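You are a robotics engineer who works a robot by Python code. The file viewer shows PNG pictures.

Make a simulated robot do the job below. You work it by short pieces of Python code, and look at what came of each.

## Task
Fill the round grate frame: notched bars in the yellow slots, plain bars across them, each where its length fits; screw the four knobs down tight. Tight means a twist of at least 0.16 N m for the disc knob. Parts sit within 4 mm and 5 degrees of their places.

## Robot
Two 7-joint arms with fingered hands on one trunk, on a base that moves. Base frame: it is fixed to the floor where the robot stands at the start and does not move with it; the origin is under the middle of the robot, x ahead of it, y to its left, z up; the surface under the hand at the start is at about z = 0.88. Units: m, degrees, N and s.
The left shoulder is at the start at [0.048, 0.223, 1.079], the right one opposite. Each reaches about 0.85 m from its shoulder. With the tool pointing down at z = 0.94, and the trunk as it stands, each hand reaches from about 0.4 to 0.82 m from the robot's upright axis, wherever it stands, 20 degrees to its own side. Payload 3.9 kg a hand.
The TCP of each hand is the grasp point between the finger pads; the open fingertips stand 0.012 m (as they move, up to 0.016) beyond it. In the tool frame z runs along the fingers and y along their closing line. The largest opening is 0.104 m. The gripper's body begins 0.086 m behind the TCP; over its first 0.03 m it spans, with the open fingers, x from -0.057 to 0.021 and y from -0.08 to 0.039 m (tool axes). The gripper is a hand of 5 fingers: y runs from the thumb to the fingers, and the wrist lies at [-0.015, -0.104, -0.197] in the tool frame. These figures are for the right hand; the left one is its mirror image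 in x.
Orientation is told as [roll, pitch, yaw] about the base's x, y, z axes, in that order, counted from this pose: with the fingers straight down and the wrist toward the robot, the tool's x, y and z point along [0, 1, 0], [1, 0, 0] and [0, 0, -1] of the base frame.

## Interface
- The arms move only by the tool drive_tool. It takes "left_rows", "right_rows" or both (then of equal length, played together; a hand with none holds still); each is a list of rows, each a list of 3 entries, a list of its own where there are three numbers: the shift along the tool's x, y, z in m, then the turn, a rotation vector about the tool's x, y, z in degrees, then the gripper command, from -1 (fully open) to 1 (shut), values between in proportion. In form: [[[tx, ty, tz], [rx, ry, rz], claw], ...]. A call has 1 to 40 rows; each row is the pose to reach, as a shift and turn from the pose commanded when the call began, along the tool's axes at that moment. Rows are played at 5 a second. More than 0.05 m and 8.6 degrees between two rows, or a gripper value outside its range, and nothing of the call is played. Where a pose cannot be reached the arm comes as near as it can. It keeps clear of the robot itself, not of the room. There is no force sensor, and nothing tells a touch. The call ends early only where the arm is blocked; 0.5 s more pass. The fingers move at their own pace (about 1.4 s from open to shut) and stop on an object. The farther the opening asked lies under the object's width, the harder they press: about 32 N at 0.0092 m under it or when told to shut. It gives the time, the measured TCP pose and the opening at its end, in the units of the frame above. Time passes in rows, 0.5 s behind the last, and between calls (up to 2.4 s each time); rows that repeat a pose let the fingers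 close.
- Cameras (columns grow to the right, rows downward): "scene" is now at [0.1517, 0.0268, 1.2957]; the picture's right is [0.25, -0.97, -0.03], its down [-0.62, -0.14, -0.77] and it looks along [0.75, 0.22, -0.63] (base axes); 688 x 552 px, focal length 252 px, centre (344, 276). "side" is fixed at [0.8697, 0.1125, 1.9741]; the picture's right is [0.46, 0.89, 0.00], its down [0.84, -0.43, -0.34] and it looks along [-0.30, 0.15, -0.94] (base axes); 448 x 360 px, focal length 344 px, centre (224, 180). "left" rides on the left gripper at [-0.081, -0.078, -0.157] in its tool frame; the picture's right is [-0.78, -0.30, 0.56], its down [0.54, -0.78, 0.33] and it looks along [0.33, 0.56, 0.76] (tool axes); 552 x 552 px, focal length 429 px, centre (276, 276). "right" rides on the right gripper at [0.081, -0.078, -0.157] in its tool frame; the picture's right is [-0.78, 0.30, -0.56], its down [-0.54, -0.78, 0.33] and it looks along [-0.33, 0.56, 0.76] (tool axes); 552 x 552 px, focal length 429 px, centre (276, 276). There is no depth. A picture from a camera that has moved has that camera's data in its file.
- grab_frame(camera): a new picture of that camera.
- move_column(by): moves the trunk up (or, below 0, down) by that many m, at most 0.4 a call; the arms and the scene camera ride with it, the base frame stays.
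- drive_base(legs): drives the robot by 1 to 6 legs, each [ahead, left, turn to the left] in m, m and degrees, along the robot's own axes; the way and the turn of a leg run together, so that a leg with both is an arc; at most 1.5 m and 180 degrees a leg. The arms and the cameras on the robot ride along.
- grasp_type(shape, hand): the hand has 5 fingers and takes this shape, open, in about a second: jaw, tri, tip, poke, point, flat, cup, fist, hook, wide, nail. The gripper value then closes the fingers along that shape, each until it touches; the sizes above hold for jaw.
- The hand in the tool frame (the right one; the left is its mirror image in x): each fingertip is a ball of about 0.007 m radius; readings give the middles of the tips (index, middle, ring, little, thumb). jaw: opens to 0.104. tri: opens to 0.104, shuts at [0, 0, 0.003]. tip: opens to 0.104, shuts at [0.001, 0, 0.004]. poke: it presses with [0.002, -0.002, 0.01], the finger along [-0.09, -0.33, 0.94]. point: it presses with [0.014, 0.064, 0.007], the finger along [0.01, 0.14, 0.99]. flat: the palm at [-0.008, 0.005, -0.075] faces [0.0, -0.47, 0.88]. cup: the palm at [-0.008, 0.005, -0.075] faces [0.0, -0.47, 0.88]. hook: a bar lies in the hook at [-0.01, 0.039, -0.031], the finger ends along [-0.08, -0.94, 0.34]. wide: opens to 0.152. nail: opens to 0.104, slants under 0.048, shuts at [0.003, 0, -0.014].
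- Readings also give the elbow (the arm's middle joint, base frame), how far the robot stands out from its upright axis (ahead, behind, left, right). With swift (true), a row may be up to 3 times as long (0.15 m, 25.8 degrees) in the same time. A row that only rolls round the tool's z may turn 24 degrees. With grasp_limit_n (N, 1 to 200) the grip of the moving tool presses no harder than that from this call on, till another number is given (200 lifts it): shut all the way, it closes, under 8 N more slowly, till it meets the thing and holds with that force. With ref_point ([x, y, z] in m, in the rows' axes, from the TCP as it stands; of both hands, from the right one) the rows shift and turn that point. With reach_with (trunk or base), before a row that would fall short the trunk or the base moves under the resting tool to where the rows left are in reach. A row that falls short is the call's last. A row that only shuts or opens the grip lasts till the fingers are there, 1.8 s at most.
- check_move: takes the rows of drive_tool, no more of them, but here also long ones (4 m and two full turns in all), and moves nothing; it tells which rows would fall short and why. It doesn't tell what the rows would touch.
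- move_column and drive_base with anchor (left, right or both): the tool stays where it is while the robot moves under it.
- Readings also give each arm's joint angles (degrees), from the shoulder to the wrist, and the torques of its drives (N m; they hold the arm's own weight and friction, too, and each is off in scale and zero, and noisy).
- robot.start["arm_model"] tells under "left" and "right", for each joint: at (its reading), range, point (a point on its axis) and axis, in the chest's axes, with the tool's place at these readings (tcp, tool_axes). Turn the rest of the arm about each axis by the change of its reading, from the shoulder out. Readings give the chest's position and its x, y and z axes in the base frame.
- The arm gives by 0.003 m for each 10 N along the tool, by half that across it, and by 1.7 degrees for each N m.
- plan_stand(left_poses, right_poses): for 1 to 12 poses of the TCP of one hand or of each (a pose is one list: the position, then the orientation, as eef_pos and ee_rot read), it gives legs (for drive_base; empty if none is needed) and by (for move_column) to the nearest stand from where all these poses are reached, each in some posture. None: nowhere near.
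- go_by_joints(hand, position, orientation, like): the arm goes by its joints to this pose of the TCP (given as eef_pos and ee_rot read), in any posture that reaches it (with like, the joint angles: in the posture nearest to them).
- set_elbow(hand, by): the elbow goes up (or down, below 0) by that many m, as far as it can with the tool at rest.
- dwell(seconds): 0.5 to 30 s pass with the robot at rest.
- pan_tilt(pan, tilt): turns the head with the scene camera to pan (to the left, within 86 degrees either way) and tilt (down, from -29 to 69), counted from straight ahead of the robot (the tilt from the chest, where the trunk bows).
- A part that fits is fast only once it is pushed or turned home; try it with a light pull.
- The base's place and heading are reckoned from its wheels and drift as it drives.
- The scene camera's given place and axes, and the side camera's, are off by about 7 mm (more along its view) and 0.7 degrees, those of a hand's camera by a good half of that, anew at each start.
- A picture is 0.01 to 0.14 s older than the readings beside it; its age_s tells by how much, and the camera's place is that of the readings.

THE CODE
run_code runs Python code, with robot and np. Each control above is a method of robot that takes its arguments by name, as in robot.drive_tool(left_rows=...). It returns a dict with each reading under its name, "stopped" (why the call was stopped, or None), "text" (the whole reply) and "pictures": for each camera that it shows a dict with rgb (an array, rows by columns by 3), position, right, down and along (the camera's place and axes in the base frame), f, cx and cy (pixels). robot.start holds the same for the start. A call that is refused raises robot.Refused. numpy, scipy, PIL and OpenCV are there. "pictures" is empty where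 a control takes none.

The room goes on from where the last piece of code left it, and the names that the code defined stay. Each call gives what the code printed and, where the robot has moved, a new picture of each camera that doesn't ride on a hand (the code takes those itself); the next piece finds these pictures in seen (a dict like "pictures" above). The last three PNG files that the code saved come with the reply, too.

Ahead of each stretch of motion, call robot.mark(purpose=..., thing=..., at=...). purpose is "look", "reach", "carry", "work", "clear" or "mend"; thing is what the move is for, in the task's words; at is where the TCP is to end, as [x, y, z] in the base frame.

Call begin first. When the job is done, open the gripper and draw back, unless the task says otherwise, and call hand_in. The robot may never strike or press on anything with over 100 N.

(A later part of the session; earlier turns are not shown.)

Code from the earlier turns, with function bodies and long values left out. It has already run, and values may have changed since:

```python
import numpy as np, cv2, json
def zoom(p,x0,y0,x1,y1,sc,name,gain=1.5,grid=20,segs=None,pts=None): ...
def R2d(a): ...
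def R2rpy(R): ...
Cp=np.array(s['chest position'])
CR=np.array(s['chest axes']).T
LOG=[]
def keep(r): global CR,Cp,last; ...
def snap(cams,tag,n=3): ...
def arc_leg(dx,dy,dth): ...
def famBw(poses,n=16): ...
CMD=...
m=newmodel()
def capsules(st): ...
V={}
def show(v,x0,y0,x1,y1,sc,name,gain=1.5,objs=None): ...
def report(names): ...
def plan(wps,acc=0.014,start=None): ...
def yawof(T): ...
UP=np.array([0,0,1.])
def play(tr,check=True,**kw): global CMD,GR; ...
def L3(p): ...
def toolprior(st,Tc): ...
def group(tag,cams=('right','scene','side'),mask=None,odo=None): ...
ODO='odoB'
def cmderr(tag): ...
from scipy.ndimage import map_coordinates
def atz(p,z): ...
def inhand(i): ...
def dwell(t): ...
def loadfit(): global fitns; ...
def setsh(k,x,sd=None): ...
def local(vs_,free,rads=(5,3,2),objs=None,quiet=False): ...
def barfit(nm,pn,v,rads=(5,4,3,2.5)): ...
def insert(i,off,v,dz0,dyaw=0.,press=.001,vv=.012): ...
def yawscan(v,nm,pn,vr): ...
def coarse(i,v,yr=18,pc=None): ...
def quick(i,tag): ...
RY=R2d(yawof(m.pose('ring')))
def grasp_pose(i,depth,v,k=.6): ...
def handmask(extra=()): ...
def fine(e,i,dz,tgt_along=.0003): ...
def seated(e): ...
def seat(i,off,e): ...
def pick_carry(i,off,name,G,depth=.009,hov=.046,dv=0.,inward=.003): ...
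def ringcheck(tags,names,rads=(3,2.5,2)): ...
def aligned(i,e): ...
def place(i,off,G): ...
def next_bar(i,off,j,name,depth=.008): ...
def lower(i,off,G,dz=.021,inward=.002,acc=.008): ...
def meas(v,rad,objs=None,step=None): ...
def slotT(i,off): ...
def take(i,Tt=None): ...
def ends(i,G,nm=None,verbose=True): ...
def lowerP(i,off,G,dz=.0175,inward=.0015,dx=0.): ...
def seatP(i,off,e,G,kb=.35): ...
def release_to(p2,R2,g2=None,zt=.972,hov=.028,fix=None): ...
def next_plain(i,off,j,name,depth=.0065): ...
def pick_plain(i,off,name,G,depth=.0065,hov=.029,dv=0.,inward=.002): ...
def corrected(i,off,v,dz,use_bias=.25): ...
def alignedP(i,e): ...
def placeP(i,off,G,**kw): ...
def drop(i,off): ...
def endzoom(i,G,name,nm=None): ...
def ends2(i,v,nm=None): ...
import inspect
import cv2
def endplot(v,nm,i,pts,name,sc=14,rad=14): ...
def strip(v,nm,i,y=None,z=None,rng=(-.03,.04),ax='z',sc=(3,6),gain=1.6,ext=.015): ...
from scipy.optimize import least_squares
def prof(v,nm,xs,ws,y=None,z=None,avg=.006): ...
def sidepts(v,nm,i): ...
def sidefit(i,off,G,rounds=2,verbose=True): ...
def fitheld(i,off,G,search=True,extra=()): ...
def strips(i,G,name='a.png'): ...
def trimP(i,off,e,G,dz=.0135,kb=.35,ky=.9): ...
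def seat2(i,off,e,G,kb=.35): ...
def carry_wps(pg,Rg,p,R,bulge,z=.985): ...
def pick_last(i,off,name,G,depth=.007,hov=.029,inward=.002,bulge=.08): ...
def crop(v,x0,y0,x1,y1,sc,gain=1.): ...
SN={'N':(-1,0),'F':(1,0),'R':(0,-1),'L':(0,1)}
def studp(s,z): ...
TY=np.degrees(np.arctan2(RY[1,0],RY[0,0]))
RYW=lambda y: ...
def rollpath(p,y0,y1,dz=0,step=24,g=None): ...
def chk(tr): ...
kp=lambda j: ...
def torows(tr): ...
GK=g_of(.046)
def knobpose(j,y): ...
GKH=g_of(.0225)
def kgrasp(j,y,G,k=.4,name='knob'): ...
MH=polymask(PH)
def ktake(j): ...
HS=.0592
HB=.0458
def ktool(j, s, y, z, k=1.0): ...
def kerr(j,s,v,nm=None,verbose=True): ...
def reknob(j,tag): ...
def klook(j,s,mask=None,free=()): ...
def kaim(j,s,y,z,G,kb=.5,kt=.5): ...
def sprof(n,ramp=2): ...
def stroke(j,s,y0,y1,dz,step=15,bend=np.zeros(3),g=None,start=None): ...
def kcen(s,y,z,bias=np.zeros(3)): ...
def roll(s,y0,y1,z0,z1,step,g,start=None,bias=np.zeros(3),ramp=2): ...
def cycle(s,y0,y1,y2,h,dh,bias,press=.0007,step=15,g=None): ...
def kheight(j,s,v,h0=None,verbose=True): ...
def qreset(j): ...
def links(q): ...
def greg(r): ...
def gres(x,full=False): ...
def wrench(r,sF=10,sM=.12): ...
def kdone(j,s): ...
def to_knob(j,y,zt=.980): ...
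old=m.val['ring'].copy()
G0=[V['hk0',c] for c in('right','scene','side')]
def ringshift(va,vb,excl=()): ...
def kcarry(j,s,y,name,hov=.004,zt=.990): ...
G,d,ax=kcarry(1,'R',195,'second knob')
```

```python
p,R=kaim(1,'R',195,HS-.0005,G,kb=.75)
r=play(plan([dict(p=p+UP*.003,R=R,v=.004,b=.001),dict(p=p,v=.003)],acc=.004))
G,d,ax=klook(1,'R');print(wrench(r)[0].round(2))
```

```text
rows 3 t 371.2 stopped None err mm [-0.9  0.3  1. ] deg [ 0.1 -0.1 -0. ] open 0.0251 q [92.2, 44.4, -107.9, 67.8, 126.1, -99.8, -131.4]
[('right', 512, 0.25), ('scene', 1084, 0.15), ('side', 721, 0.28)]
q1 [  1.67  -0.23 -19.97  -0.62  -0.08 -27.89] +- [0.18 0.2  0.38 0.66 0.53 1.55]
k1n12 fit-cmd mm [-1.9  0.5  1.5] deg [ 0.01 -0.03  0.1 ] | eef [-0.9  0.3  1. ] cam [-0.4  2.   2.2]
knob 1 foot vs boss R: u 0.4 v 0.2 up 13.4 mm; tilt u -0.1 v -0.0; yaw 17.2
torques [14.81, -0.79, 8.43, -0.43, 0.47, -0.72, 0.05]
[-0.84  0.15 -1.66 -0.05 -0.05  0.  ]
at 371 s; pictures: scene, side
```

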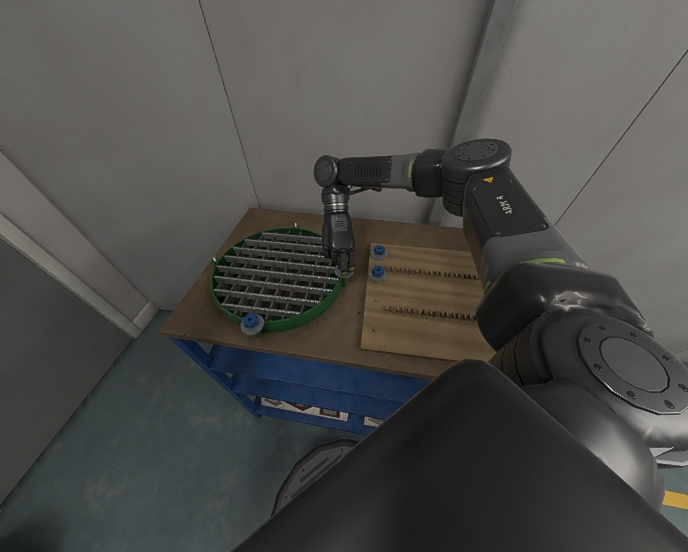

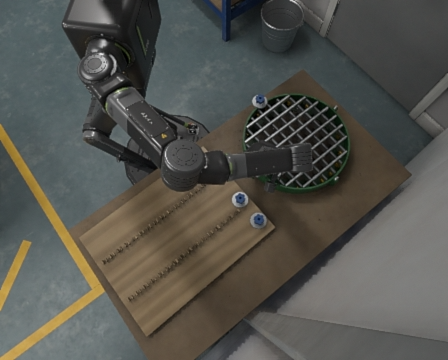

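```python
def kslide(j,s,d):
    r=play(plan([dict(p=CMD[0]-UP*(d[2]-.0036)-.6*RY@[d[0],d[1],0],v=.004)],acc=.004))
    G,d,ax=klook(j,s);kheight(j,s,G[0]);print(wrench(r)[0].round(2));return G,d,ax
G,d,ax=kslide(1,'R',d)
assert d[2]<.0058 and np.hypot(*d[:2])<.0015
tr=stroke(1,'R',195,-45,-.0010,bend=np.array([.0008,.0004,0]));print(len(tr),chk(tr))
robot.mark(purpose='work',thing='second knob',at=L3(tr[-1][0]));r=play(tr)
G,d,ax=klook(1,'R');h,lag=kheight(1,'R',G[0]);print(wrench(r)[0].round(2));show(G[0],0,100,552,552,2,'c.png',gain=1.3);print(r['right_elbow'],r["right joints allow a turn about the tool's z of"])
```

```text
rows 3 t 372.1 stopped None err mm [-0.3 -0.7  1.9] deg [ 0.2  0.  -0. ] open 0.0252 q [91.2, 44.4, -107.8, 67.6, 125.6, -99.1, -131.9]
[('right', 483, 0.24), ('scene', 1087, 0.16), ('side', 730, 0.28)]
q1 [  1.97  -0.36 -19.45   0.16  -0.77 -28.1 ] +- [0.19 0.18 0.38 0.67 0.53 1.48]
k1n13 fit-cmd mm [-1.6 -0.3  2.8] deg [0.1  0.07 0.08] | eef [-0.3 -0.7  1.9] cam [-1.1  1.4  3.1]
knob 1 foot vs boss R: u 0.4 v -0.4 up 5.4 mm; tilt u 0.6 v -1.0; yaw 17.0
torques [13.85, -0.06, 7.43, -0.73, 0.38, -0.43, 0.05]
k1n13: height 4.48 +- 0.26 mm, knob yaw 17.7, hand yaw -164.9, knob-hand 2.6
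[-0.59  0.27 -4.25 -0.01  0.02 -0.09]
18 every row is in reach
rows 18 t 376.2 stopped None err mm [0.3 0.1 2.3] deg [ 0.2 -0.  -0.2] open 0.0249 q [89.6, 46.0, -104.3, 105.0, 65.0, -107.0, 147.4]
[('right', 1036, 0.47), ('scene', 934, 0.14), ('side', 769, 0.28)]
q1 [  1.89  -0.62 -19.65   0.25  -1.73 -29.56] +- [0.18 0.18 0.31 0.66 0.49 1.23]
k1n14 fit-cmd mm [-1.3 -0.4  2.4] deg [-0.13 -0.06  0.  ] | eef [0.3 0.1 2.3] cam [-0.5  2.2  3.9]
knob 1 foot vs boss R: u -0.6 v 0.3 up 3.8 mm; tilt u 1.0 v 0.5; yaw 15.4
torques [10.91, 0.43, 6.73, 0.22, 0.25, -1.09, -0.08]
k1n14: height 3.31 +- 0.24 mm, knob yaw 15.6, hand yaw -45.0, knob-hand 0.6
[-1.58 -3.27 -6.26 -0.04 -0.05 -0.07]
[0.5534, 0.134, 1.2255] [30.0, -120.0]
at 376 s; pictures: scene, side, c.png
```

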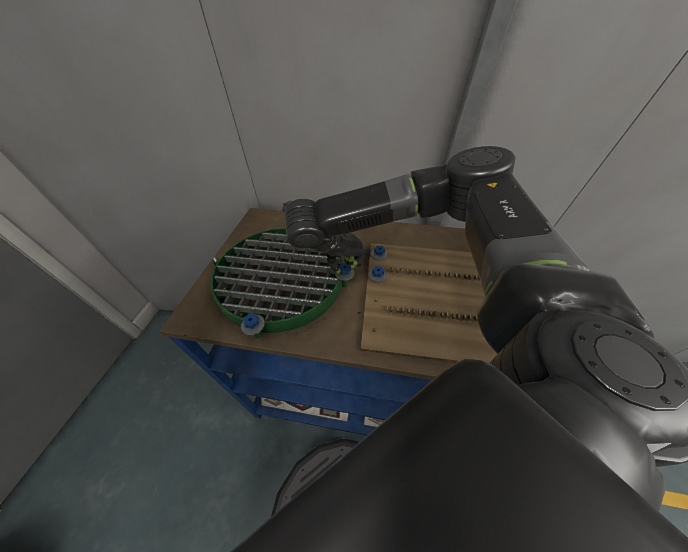

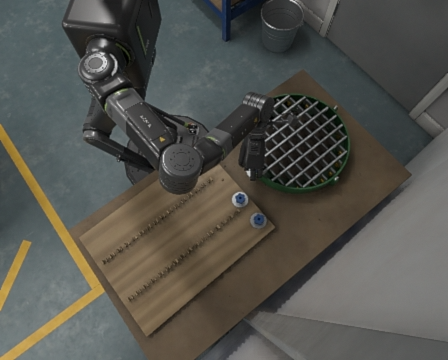

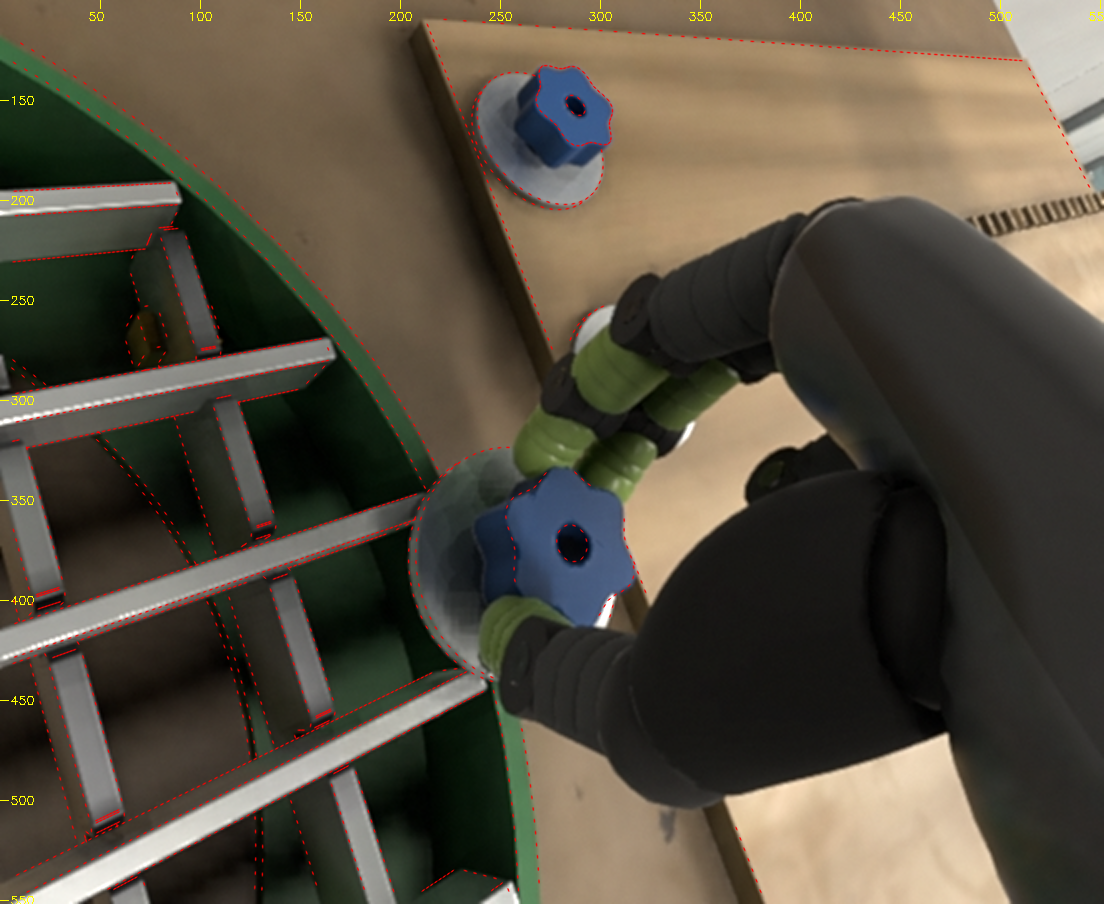

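```python
BR=np.array([.0014,.0003,-.0013]);h=.0031
for n in range(3):
    tr=cycle('R',-45,195,-45,h,.0008,BR,press=.0002);r=play(tr)
    qreset(1);G,d,ax=klook(1,'R');hm,lag=kheight(1,'R',G[0]);print(wrench(r)[0].round(2));h-=.00083
    if abs(lag)>9 or abs(hm-h)>.0007:print('look');break
show(G[0],0,100,552,552,2,'c.png',gain=1.3)
```

```text
rows 33 t 385.9 stopped None err mm [-3.2 -0.9  0.6] deg [0.  0.  0.2] open 0.0261 q [85.6, 46.8, -99.0, 105.4, 63.1, -109.8, 145.5]
[('right', 1023, 0.43), ('scene', 925, 0.15), ('side', 780, 0.28)]
q1 [ -3.24   0.36 -19.97   0.56  -0.28 -26.53] +- [0.15 0.16 0.28 0.53 0.37 1.26]
k1n15 fit-cmd mm [-2.8 -2.   1.1] deg [-0.26  0.18  0.34] | eef [-3.2 -0.9  0.6] cam [-1.8 -1.1  2.2]
knob 1 foot vs boss R: u -0.5 v 0.1 up 2.7 mm; tilt u 0.3 v 0.8; yaw 18.8
torques [13.2, 0.34, 7.93, -0.7, -0.87, -0.58, 0.12]
k1n15: height 2.51 +- 0.22 mm, knob yaw 18.4, hand yaw -44.7, knob-hand 3.1
[ 2.13  1.18 -4.44 -0.04 -0.04 -0.06]
rows 33 t 395.4 stopped None err mm [-1.9  0.2  0.3] deg [-0.1 -0.   0.3] open 0.0249 q [85.1, 46.5, -99.4, 105.0, 62.6, -109.4, 145.7]
[('right', 1009, 0.43), ('scene', 919, 0.14), ('side', 778, 0.28)]
q1 [ -2.41  -0.43 -19.81   0.05  -0.48 -21.77] +- [0.16 0.17 0.28 0.59 0.4  1.17]
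k1n16 fit-cmd mm [-1.8 -1.6  1.1] deg [-0.44  0.02  0.37] | eef [-1.9  0.2  0.3] cam [-2.1  0.8  2.5]
knob 1 foot vs boss R: u -0.5 v 0.3 up 2.1 mm; tilt u 0.5 v 0.7; yaw 23.6
torques [13.09, -0.41, 8.41, 0.15, -0.23, -0.87, -0.06]
k1n16: height 1.74 +- 0.22 mm, knob yaw 24.2, hand yaw -44.6, knob-hand 8.8
[-1.37 -0.59 -2.29 -0.06 -0.02 -0.01]
rows 33 t 404.9 stopped None err mm [-1.  -0.2  1.3] deg [-0.1 -0.  -0.2] open 0.0266 q [85.7, 46.4, -99.7, 104.9, 63.2, -109.5, 146.1]
[('right', 1024, 0.47), ('scene', 916, 0.14), ('side', 774, 0.28)]
q1 [ -2.75   0.15 -20.22   0.43  -0.19 -24.51] +- [0.2  0.18 0.39 0.59 0.45 2.18]
k1n17 fit-cmd mm [-2.5 -1.4  1.9] deg [-0.4  -0.02 -0.09] | eef [-1.  -0.2  1.3] cam [-1.7  1.3  2.5]
knob 1 foot vs boss R: u -0.5 v 0.4 up 1.6 mm; tilt u 0.1 v 0.9; yaw 20.4
torques [12.3, 1.25, 7.56, -0.34, -0.35, -1.09, 0.03]
k1n17: height 0.89 +- 0.22 mm, knob yaw 25.3, hand yaw -45.1, knob-hand 10.4
[ 0.64 -1.84 -4.39 -0.04 -0.03 -0.09]
look
at 405 s; pictures: scene, side, c.png
```

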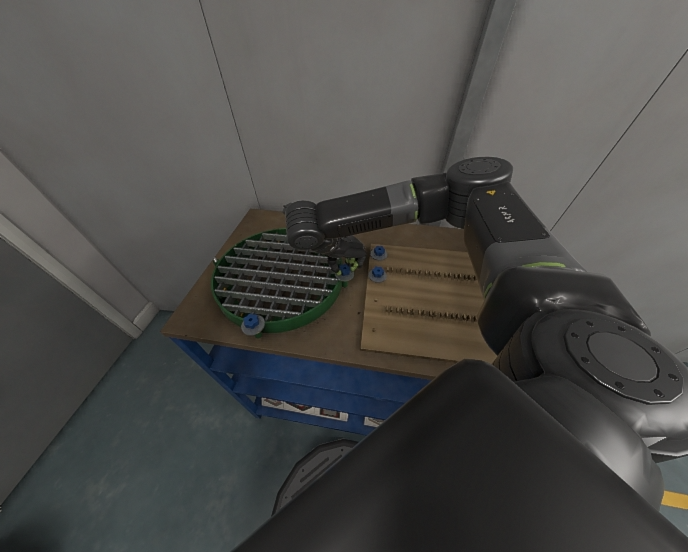

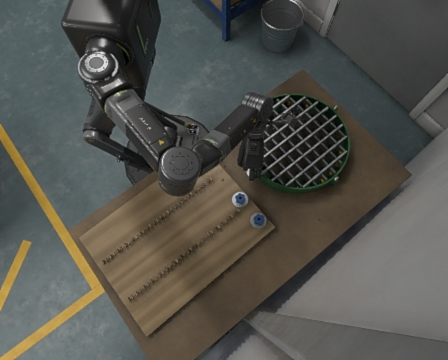

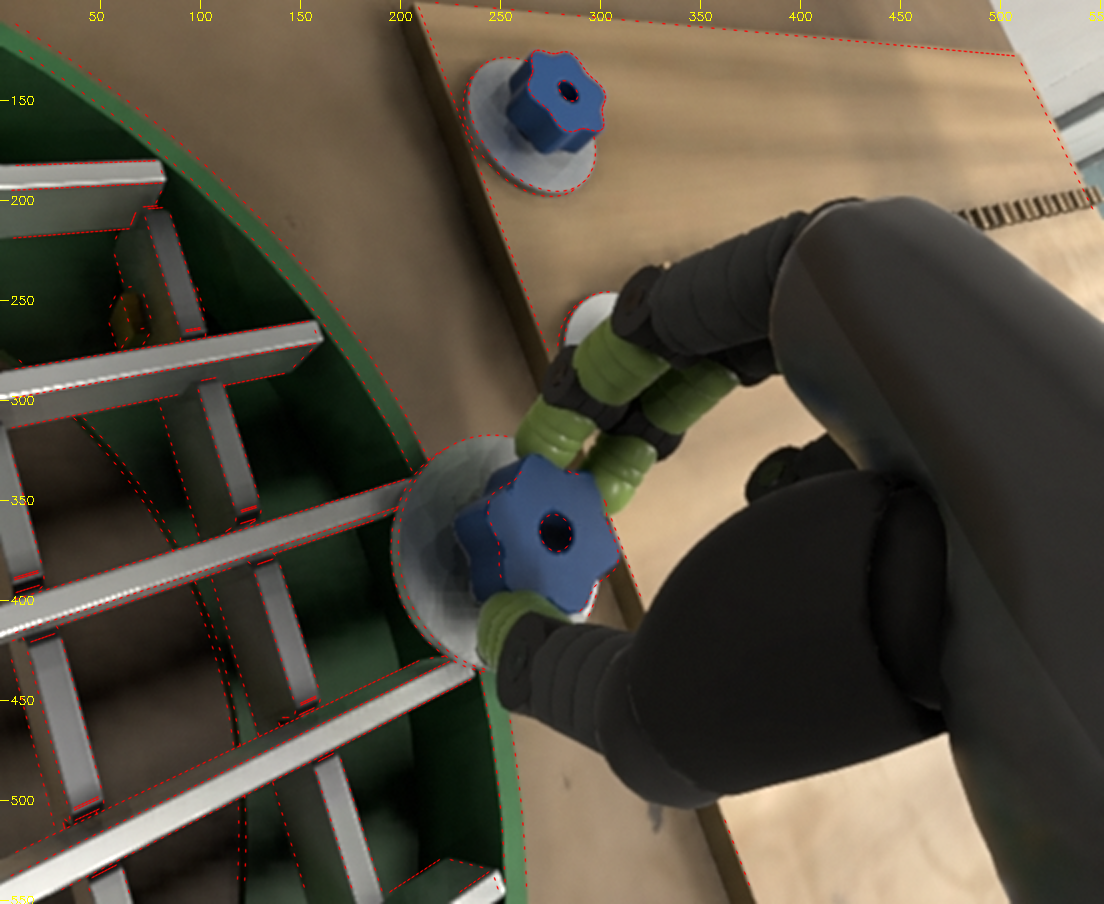

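```python
def final(s,y0,y1,y2,h,bias,step=13):
    tr=cycle(s,y0,y1,y2,h,h,bias,press=.0002,step=step);k=max(i for i,t in enumerate(tr) if t[2]==GK)+2;n=len(tr)-k
    return tr[:k]+[(p,R,GKH if i<n*.35 else 1.) for i,(p,R,g) in enumerate(tr[k:])]
tr=final('R',-45,195,30,.0006,BR);print(len(tr));r=play(tr)
qreset(1);m.val['q1'][5]=-15;m.mu['q1'][5]=-15;m.sd['q1'][5]=15;G,d,ax=klook(1,'R');hm,lag=kheight(1,'R',G[0]);print(wrench(r)[0].round(2),[r['right_fingertips'][k] for k in(0,1,4)]);show(G[0],170,270,350,450,6,'c.png',gain=1.5)
```

```text
30
rows 30 t 413.8 stopped None err mm [-1.5 -1.   1. ] deg [ 0.3 -0.1  0.6] open 0.02 q [88.4, 69.8, -105.8, 122.1, 41.7, -63.9, 79.7]
[('right', 1409, 0.22), ('scene', 1027, 0.14), ('side', 901, 0.29)]
q1 [ -1.52   0.53 -19.74   0.02  -1.01 -17.59] +- [0.17 0.22 0.44 0.65 0.44 3.38]
k1n18 fit-cmd mm [-1.5 -0.8  0.3] deg [ 0.41 -0.12  0.71] | eef [-1.5 -1.   1. ] cam [-1.  -0.1  1.2]
knob 1 foot vs boss R: u -0.4 v -0.1 up -0.1 mm; tilt u -0.4 v 0.6; yaw 43.1
torques [11.11, 1.48, 9.78, 0.03, -0.62, -0.49, 0.22]
k1n18: height -0.76 +- 0.28 mm, knob yaw 44.6, hand yaw 30.7, knob-hand 13.9
[ 0.21 -2.11  1.07 -0.03 -0.01 -0.35] [[0.0098, 0.0181, 0.0036], [-0.0097, 0.0184, 0.0016], [-0.0077, -0.0164, 0.0017]]
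at 414 s; pictures: scene, side, c.png
```

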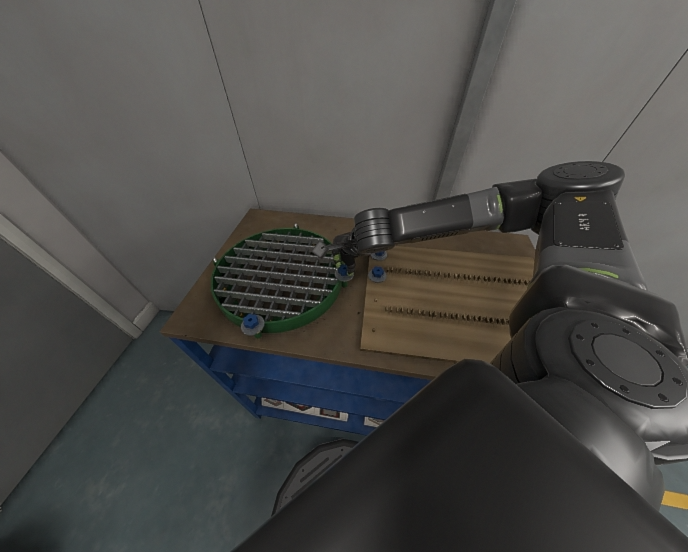

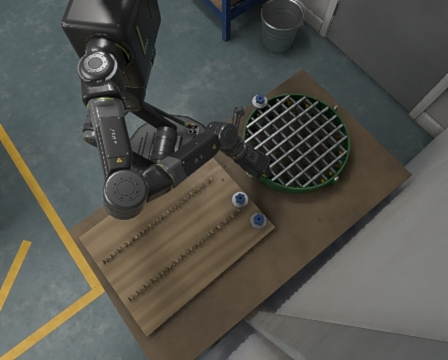

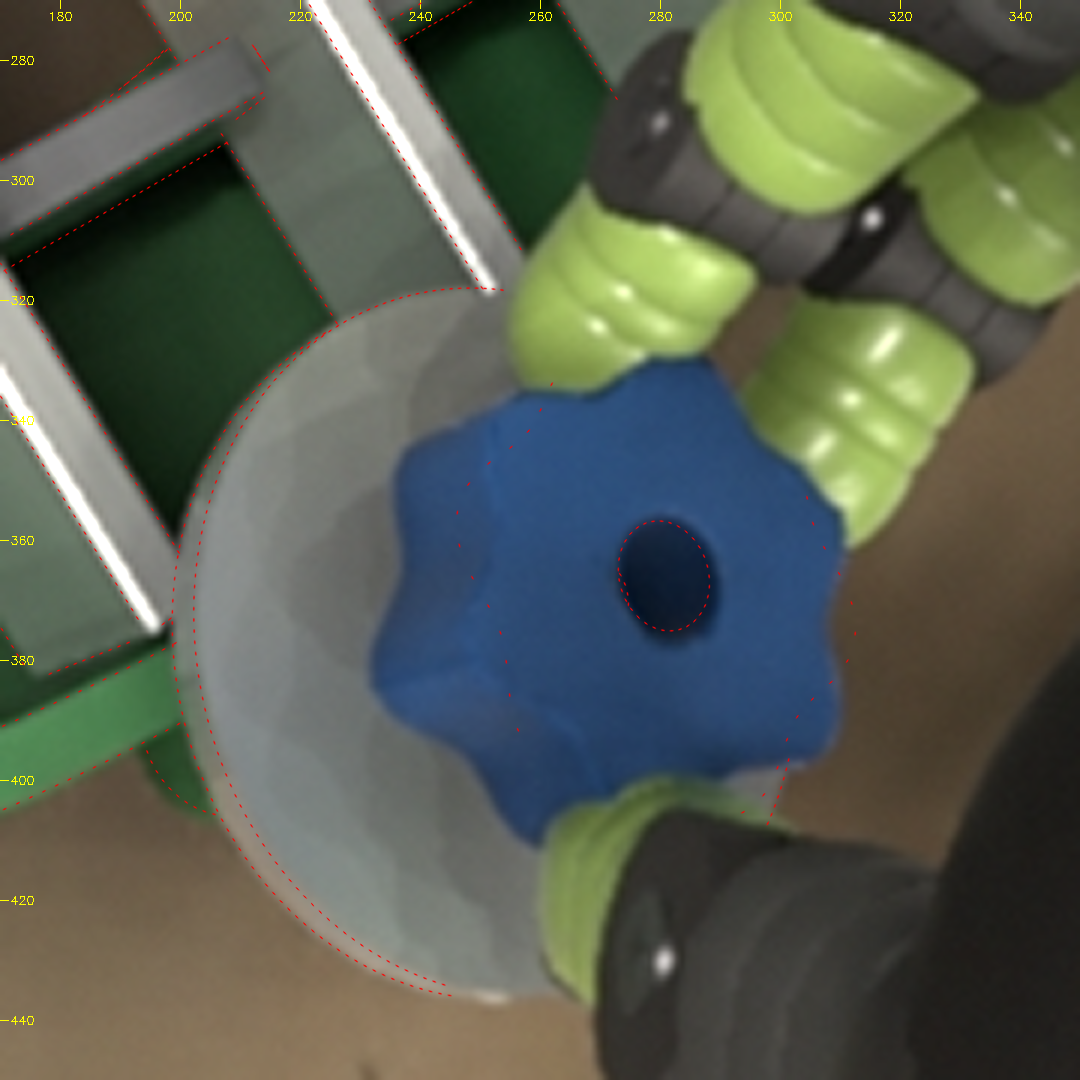

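```python
def kheight(j,s,v,verbose=True):
    T=np.linalg.inv(m.pose('ring'))@m.pose(f'q{j}',v);a,b=SN[s];w=dict(v);w['objs']=[o for o in v['objs'] if not o.startswith(f'q{j}')]+['tmpk'];best=None
    for dy in(0,-20,20):
        m.addobj('tmpk',('knob',0),'ring',[a*m.sh('rs'),b*m.sh('rs'),T[2,3],0,0,yawof(T)+dy],[.00015,.00015,.003,.3,.3,20])
        for rad in(4,3,2,2):
            meas(w,rad,['tmpk'],step=3);m.solve([w],free=lambda n:n=='tmpk',it=3,c=.6)
        rs=m.vres(w);sc=np.exp(-rs**2/2/.7**2).sum()
        if best is None or sc>best[0]:best=(sc,m.val['tmpk'].copy())
    e=best[1];m.val['tmpk'][:]=e;hy=R2rpy(m.tool(v)[:3,:3])[2]-TY;lag=(e[5]-hy+15)%60-15
    if verbose:print(f"{v['tag']}: height {(e[2]-HB)*1e3:.2f} mm, knob yaw {e[5]%60:.1f}, hand yaw {hy:.1f}, knob-hand {lag:.1f} (score {best[0]:.0f})")
    return e[2]-HB,lag
kheight(1,'R',G[0])
vs={v['cam']:v for v in G}
def ground(v,uv,z=0):
    D=m.rays(v,np.array(uv,float));o=m.cam(v)[:3,3];return o+D*((z-o[2])/D[:,2:])
c=m.pose('ring')[:3,3];touv=lambda P:((P-c)@RY)[...,:2].round(3)
print('base',touv(np.array([.0408,.1934,0])))
print('door foot',touv(ground(vs['side'],[[316,73],[350,102],[385,131],[300,40]])),'bucket',touv(ground(vs['side'],[[278,42],[265,40]])),'bench leg',touv(ground(vs['side'],[[227,40]])))
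print('table corners',touv(ground(vs['side'],[[304,70],[411,175],[180,348]],.8825)),'wall foot',touv(ground(vs['scene'],[[168,311],[153,304]])))
zoom(vs['side'],0,0,448,360,3,'a.png',gain=1.3,grid=50)
print(CR,Cp)
```

```text
k1n18: height -0.35 mm, knob yaw 14.0, hand yaw 30.7, knob-hand 43.3 (score 66)
base [-0.532 -0.263]
door foot [[-0.505  0.92 ]
 [-0.196  0.932]
 [ 0.097  0.948]
 [-0.78   1.031]] bucket [[-0.867  0.897]
 [-0.939  0.837]] bench leg [[-1.111  0.626]]
table corners [[-0.205  0.247]
 [ 0.334  0.23 ]
 [ 0.262 -0.693]] wall foot [[0.329 1.081]
 [0.369 1.22 ]]
[[ 0.5968 -0.8024  0.0046]
 [ 0.8024  0.5968  0.0063]
 [-0.0078 -0.0001  1.    ]] [0.0261 0.174  1.234 ]
at 414 s; pictures: a.png
```

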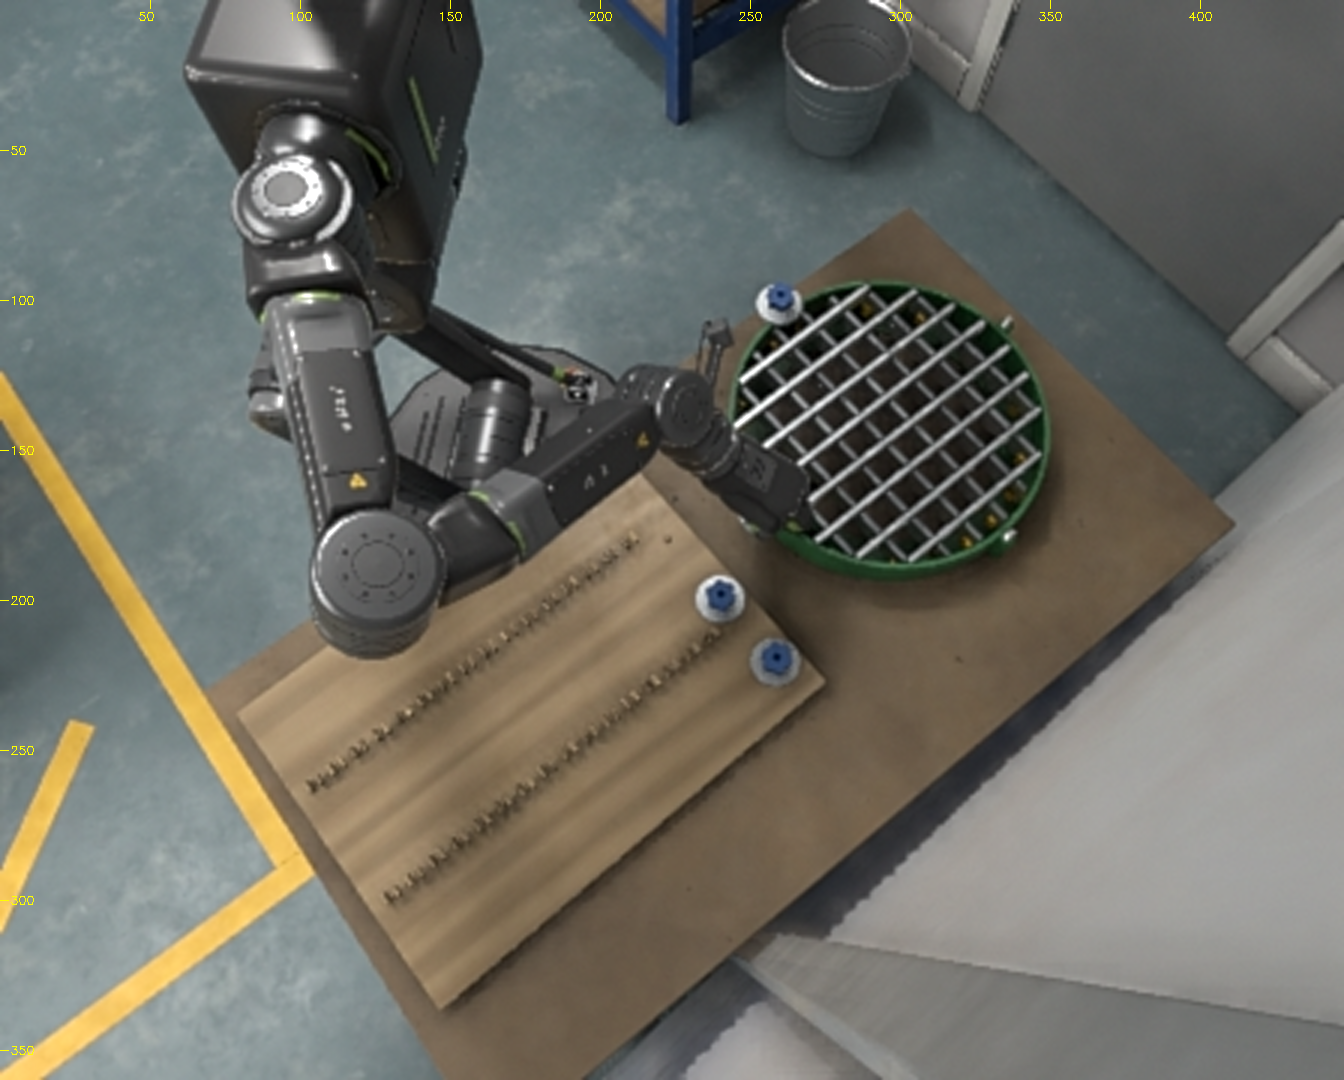

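```python
CR=np.array(last['chest axes']).T;Cp=np.array(last['chest position']);B0=np.array([.0408,.1934,0])
def moved(p,R,du,dv,dth,dz=0):
    Rz=R2d(dth);b=B0+RY@[du,dv,0];return Rz.T@(p-b-UP*dz)+B0,Rz.T@R
YS=np.arange(-90,211,15)
def ranges(du,dv,dth,dz=0,ss='FL',n=6):
    out=[]
    for s in ss:
        Q,mg=famBw([moved(*kcen(s,y,HB+.002),du,dv,dth,dz) for y in YS],n=n)
        out.append(s+' '+''.join('#' if x>12 else '+' if x>4 else '.' if x>=0 else ' ' for x in mg))
    Q,mg=famBw([moved(*knobpose(j,y),du,dv,dth,dz) for j in(2,3) for y in(0,60,120)],n=n)
    print(f'du {du} dv {dv} dth {dth} dz {dz}','|'.join(out),mg.round(0))
print(YS);ranges(0,0,0,ss='NR')
for dv in(.25,.35,.45):
    for dth in(-15,0,15,30):ranges(.012+dv*.03,dv,dth)
```

```text
[-90 -75 -60 -45 -30 -15   0  15  30  45  60  75  90 105 120 135 150 165 180 195 210]
du 0 dv 0 dth 0 dz 0 N +  +#################|R  .+################## [24. 33. 44. 42. 54. 36.]
du 0.0195 dv 0.25 dth -15 dz 0 F  ############        |L .+###############     [26. 46. 34. 46. 43. 18.]
du 0.0195 dv 0.25 dth 0 dz 0 F ###############      |L .+#################++ [20. 29. 30. 38. 34. 27.]
du 0.0195 dv 0.25 dth 15 dz 0 F +################+.. |L   +################## [14.  7. 23. 22. 18. 27.]
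du 0.0195 dv 0.25 dth 30 dz 0 F ##################++.|L +  ++################ [-1008.   -69.     5.     5.     0.    18.]
du 0.0225 dv 0.35 dth -15 dz 0 F ##############       |L .+#################++ [ 34.  32.  25.  53.  31. -17.]
du 0.0225 dv 0.35 dth 0 dz 0 F ################     |L  .+################## [22. 22. 27. 33. 29. 13.]
du 0.0225 dv 0.35 dth 15 dz 0 F +################++. |L . .++##+++########### [ 4.  3. 21. 17. 15.  9.]
du 0.0225 dv 0.35 dth 30 dz 0 F ##################++ |L +  .++....+########## [-93. -77.   5. -22.  -4.  -4.]
du 0.025500000000000002 dv 0.45 dth -15 dz 0 F #############+       |L  +################### [ 36.  24.  12.  50.  31. -61.]
du 0.025500000000000002 dv 0.45 dth 0 dz 0 F ###############+    +|L   +###+++############ [ 19.  21.  18.  29.  21. -42.]
du 0.025500000000000002 dv 0.45 dth 15 dz 0 F ################++.  |L . +++....++########## [-18.   4.   9.  10.  22. -52.]
du 0.025500000000000002 dv 0.45 dth 30 dz 0 F #######+++++####++. +|L . ..     .+++######## [-199.  -82.  -12.  -71.  -14.  -63.]
at 414 s; pictures: none, as the robot has not moved
```

```python
YS=np.arange(-120,226,15);print(YS)
for dv in(.24,.28,.32):
    for dth in(0,5,10):ranges(round(.004+dv*.03,3),dv,dth,n=8)
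zoom(vs['scene'],130,150,600,400,2,'a.png',gain=1.6,grid=50)
print('wall foot side',touv(ground(vs['side'],[[1305/3,413/3],[1215/3,497/3],[1100/3,655/3],[830/3,938/3]])))
```

```text
[-120 -105  -90  -75  -60  -45  -30  -15    0   15   30   45   60   75   90  105  120  135  150  165  180  195  210  225]
du 0.011 dv 0.24 dth 0 dz 0 F  +###############       |L   ++#################+.. [21. 31. 28. 39. 33. 26.]
du 0.011 dv 0.24 dth 5 dz 0 F .+###############+      |L + .+##################++ [20. 23. 30. 35. 35. 22.]
du 0.011 dv 0.24 dth 10 dz 0 F ++################      |L +. .+#################++ [19. 15. 32. 29. 27. 21.]
du 0.012 dv 0.28 dth 0 dz 0 F  +###############       |L + .+##################++ [24. 27. 29. 38. 32. 22.]
du 0.012 dv 0.28 dth 5 dz 0 F ++################      |L +. .+#################++ [23. 20. 32. 32. 33. 19.]
du 0.012 dv 0.28 dth 10 dz 0 F ++################+    +|L +. .+##################+ [18. 12. 30. 26. 25. 18.]
du 0.014 dv 0.32 dth 0 dz 0 F ++###############       |L +  .+##################+ [25. 25. 28. 35. 31. 16.]
du 0.014 dv 0.32 dth 5 dz 0 F ++################     +|L +. .+##################+ [18. 17. 30. 30. 31. 19.]
du 0.014 dv 0.32 dth 10 dz 0 F +++###############+.   .|L ++  +################### [13. 10. 29. 25. 23. 11.]
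wall foot side [[ 0.332  1.159]
 [ 0.337  0.861]
 [ 0.414  0.428]
 [ 0.461 -0.328]]
at 414 s; pictures: a.png
```

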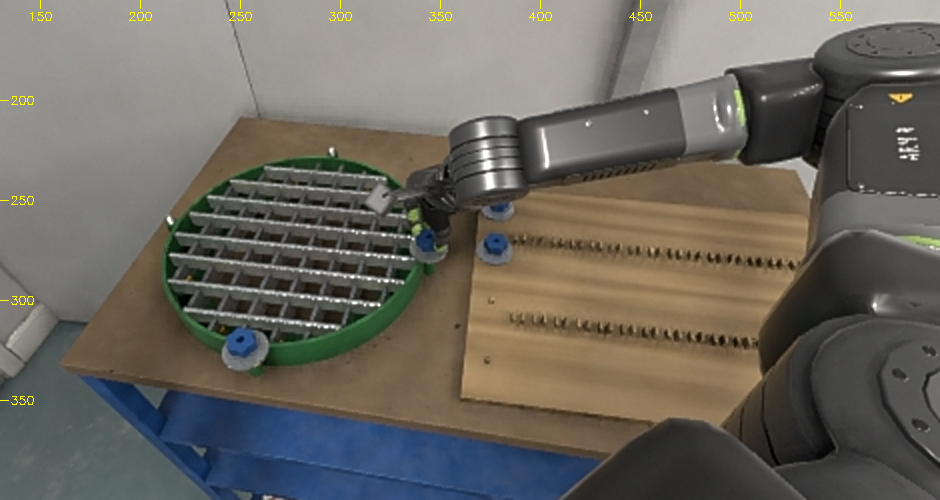

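```python
tr=to_knob(2,120);pk=tr[-1][0];print(len(tr))
robot.mark(purpose='reach',thing='third knob',at=L3(pk));r=play(tr);kdone(1,'R');print('tips',[r['right_fingertips'][j] for j in(0,1,4)],wrench(r)[0].round(2))
v=ktake(2);show(v,0,0,552,552,2,'c.png',gain=1.3)
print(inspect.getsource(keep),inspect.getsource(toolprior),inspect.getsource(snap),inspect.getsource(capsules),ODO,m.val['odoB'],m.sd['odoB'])
```

```text
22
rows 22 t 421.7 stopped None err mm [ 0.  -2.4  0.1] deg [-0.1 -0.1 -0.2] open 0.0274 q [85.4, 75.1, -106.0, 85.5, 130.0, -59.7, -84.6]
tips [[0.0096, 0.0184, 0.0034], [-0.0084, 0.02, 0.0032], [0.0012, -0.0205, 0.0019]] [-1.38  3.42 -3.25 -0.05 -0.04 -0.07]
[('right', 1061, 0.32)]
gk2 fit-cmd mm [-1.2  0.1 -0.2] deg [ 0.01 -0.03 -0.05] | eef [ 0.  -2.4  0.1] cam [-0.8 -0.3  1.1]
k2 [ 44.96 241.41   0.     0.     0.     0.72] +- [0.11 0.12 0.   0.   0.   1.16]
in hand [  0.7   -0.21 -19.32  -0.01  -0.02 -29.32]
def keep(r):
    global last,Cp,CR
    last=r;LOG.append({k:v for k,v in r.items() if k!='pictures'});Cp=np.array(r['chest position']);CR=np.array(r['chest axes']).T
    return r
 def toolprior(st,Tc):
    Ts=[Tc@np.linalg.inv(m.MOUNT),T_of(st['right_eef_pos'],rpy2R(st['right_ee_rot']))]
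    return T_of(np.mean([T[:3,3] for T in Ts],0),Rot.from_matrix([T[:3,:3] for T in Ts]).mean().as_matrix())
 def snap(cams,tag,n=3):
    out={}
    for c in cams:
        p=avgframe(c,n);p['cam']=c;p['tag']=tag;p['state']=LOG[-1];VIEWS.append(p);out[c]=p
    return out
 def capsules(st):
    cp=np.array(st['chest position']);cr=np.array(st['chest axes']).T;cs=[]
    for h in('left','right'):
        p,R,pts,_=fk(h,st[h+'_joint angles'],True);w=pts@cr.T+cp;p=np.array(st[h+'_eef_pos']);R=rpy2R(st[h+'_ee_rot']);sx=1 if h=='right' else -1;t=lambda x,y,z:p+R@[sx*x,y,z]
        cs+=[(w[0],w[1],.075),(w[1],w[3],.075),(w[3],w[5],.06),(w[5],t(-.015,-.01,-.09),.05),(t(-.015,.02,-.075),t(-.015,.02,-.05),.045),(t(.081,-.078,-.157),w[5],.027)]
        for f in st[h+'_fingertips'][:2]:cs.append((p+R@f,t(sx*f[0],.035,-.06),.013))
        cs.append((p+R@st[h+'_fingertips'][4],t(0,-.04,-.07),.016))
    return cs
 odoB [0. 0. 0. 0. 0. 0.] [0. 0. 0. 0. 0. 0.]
at 422 s; pictures: scene, side, c.png
```

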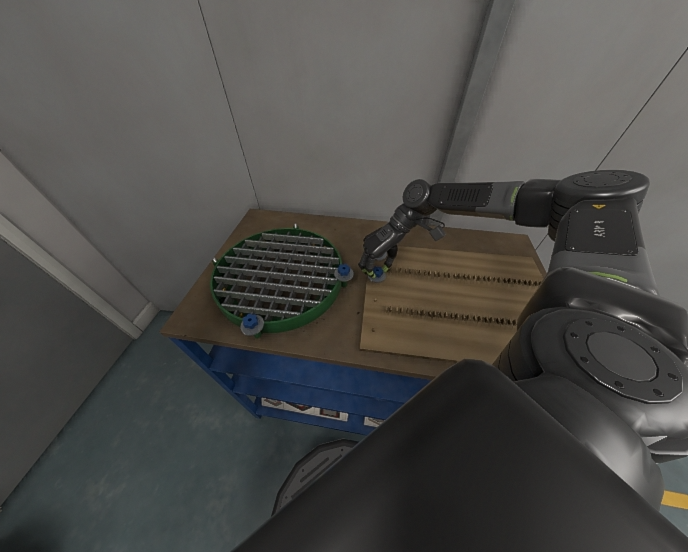

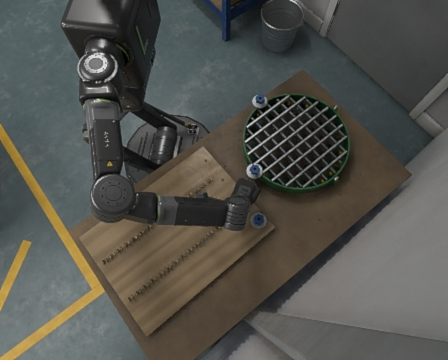

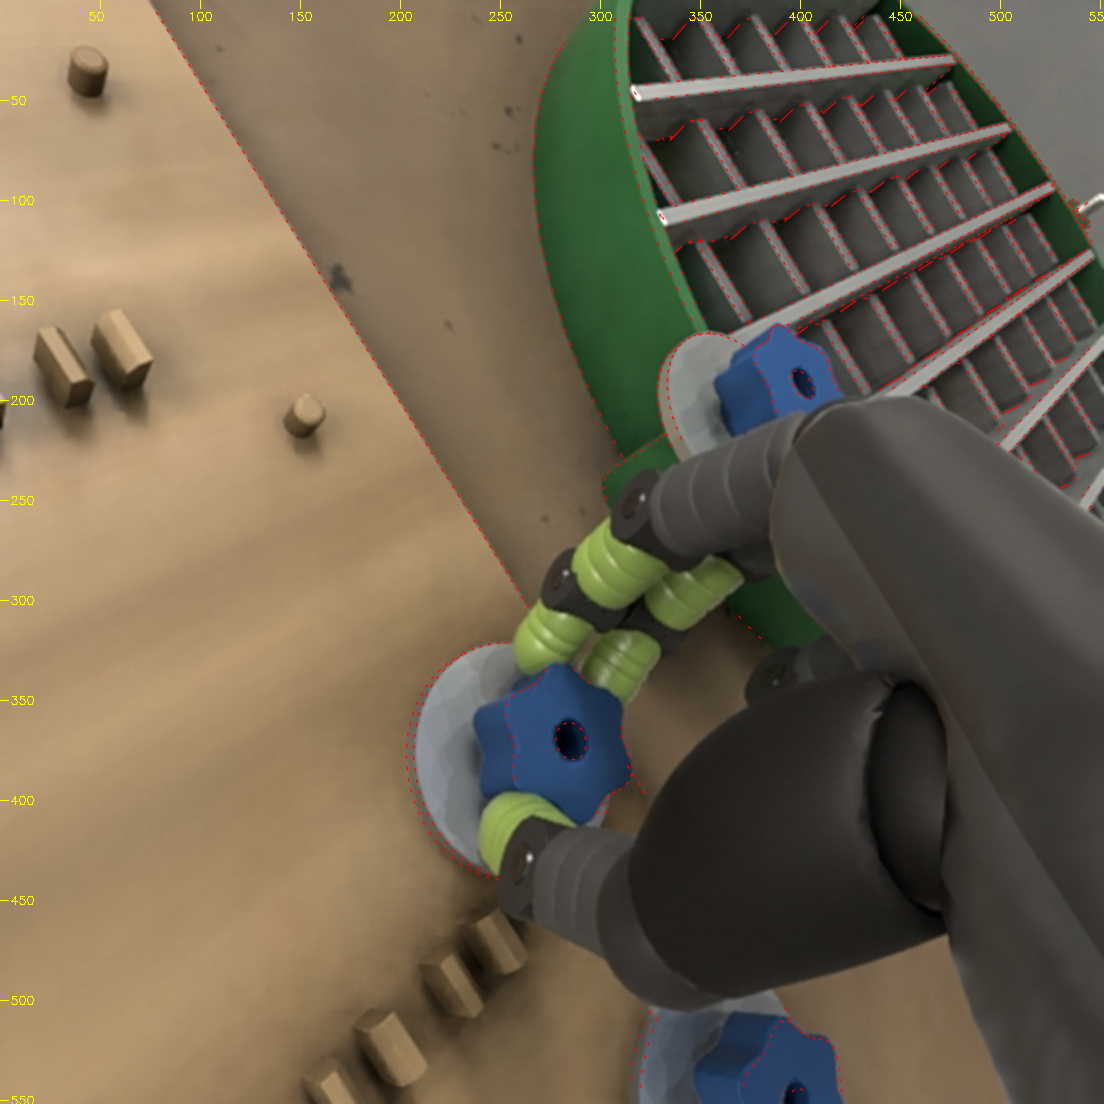

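```python
pF=studp('F',HB+.025)
robot.mark(purpose='carry',thing='third knob',at=L3(pF))
pg=CMD[0];r=play(plan([dict(p=pg+UP*.012,v=.014,b=0),dict(p=atz(pg,1.005),v=.03)],acc=.008))
b_old=np.array(r['robot x, y, heading']);w=R2d(-b_old[2])@RY@[.008,.28,0];leg=arc_leg(w[0],w[1],5);print(leg)
r=keep(robot.drive_base(legs=[leg]));print(r['stopped'],r['robot x, y, heading'],r['clock'],r['right_eef_pos'],r['right_ee_rot'],r['right_opening'])
b_new=np.array(r['robot x, y, heading']);Rz=R2d(b_new[2]-b_old[2]);CMD=(Rz@(CMD[0]-[*b_old[:2],0])+[*b_new[:2],0],Rz@CMD[1]);LOG[-1]['cmd']=CMD;print(CMD[0],R2rpy(CMD[1]))
m.add('odoC',np.zeros(6),[.02,.02,1e-6,1e-6,1e-6,3])
G=group('dr1',mask=MH,odo='odoC');show(G[0],0,0,552,552,2,'a.png',gain=1.3);show(G[1],200,180,440,400,4,'b.png',gain=1.6)
```

```text
rows 7 t 423.6 stopped None err mm [-0.8 -0.4  1. ] deg [-0.1 -0.1 -0.1] open 0.027 q [93.5, 78.4, -99.2, 89.6, 126.2, -70.9, -74.4]
[0.20563003666347432, 0.19034206519364785, 5.0]
None [-0.0028, 0.477, 58.3] 426.3 [0.5505, 0.6114, 1.0045] [0.0, -0.1, 135.9] 0.0271
[0.5504 0.6125 1.005 ] [  0.       0.     135.5551]
at 426 s; pictures: scene, side, a.png, b.png
```

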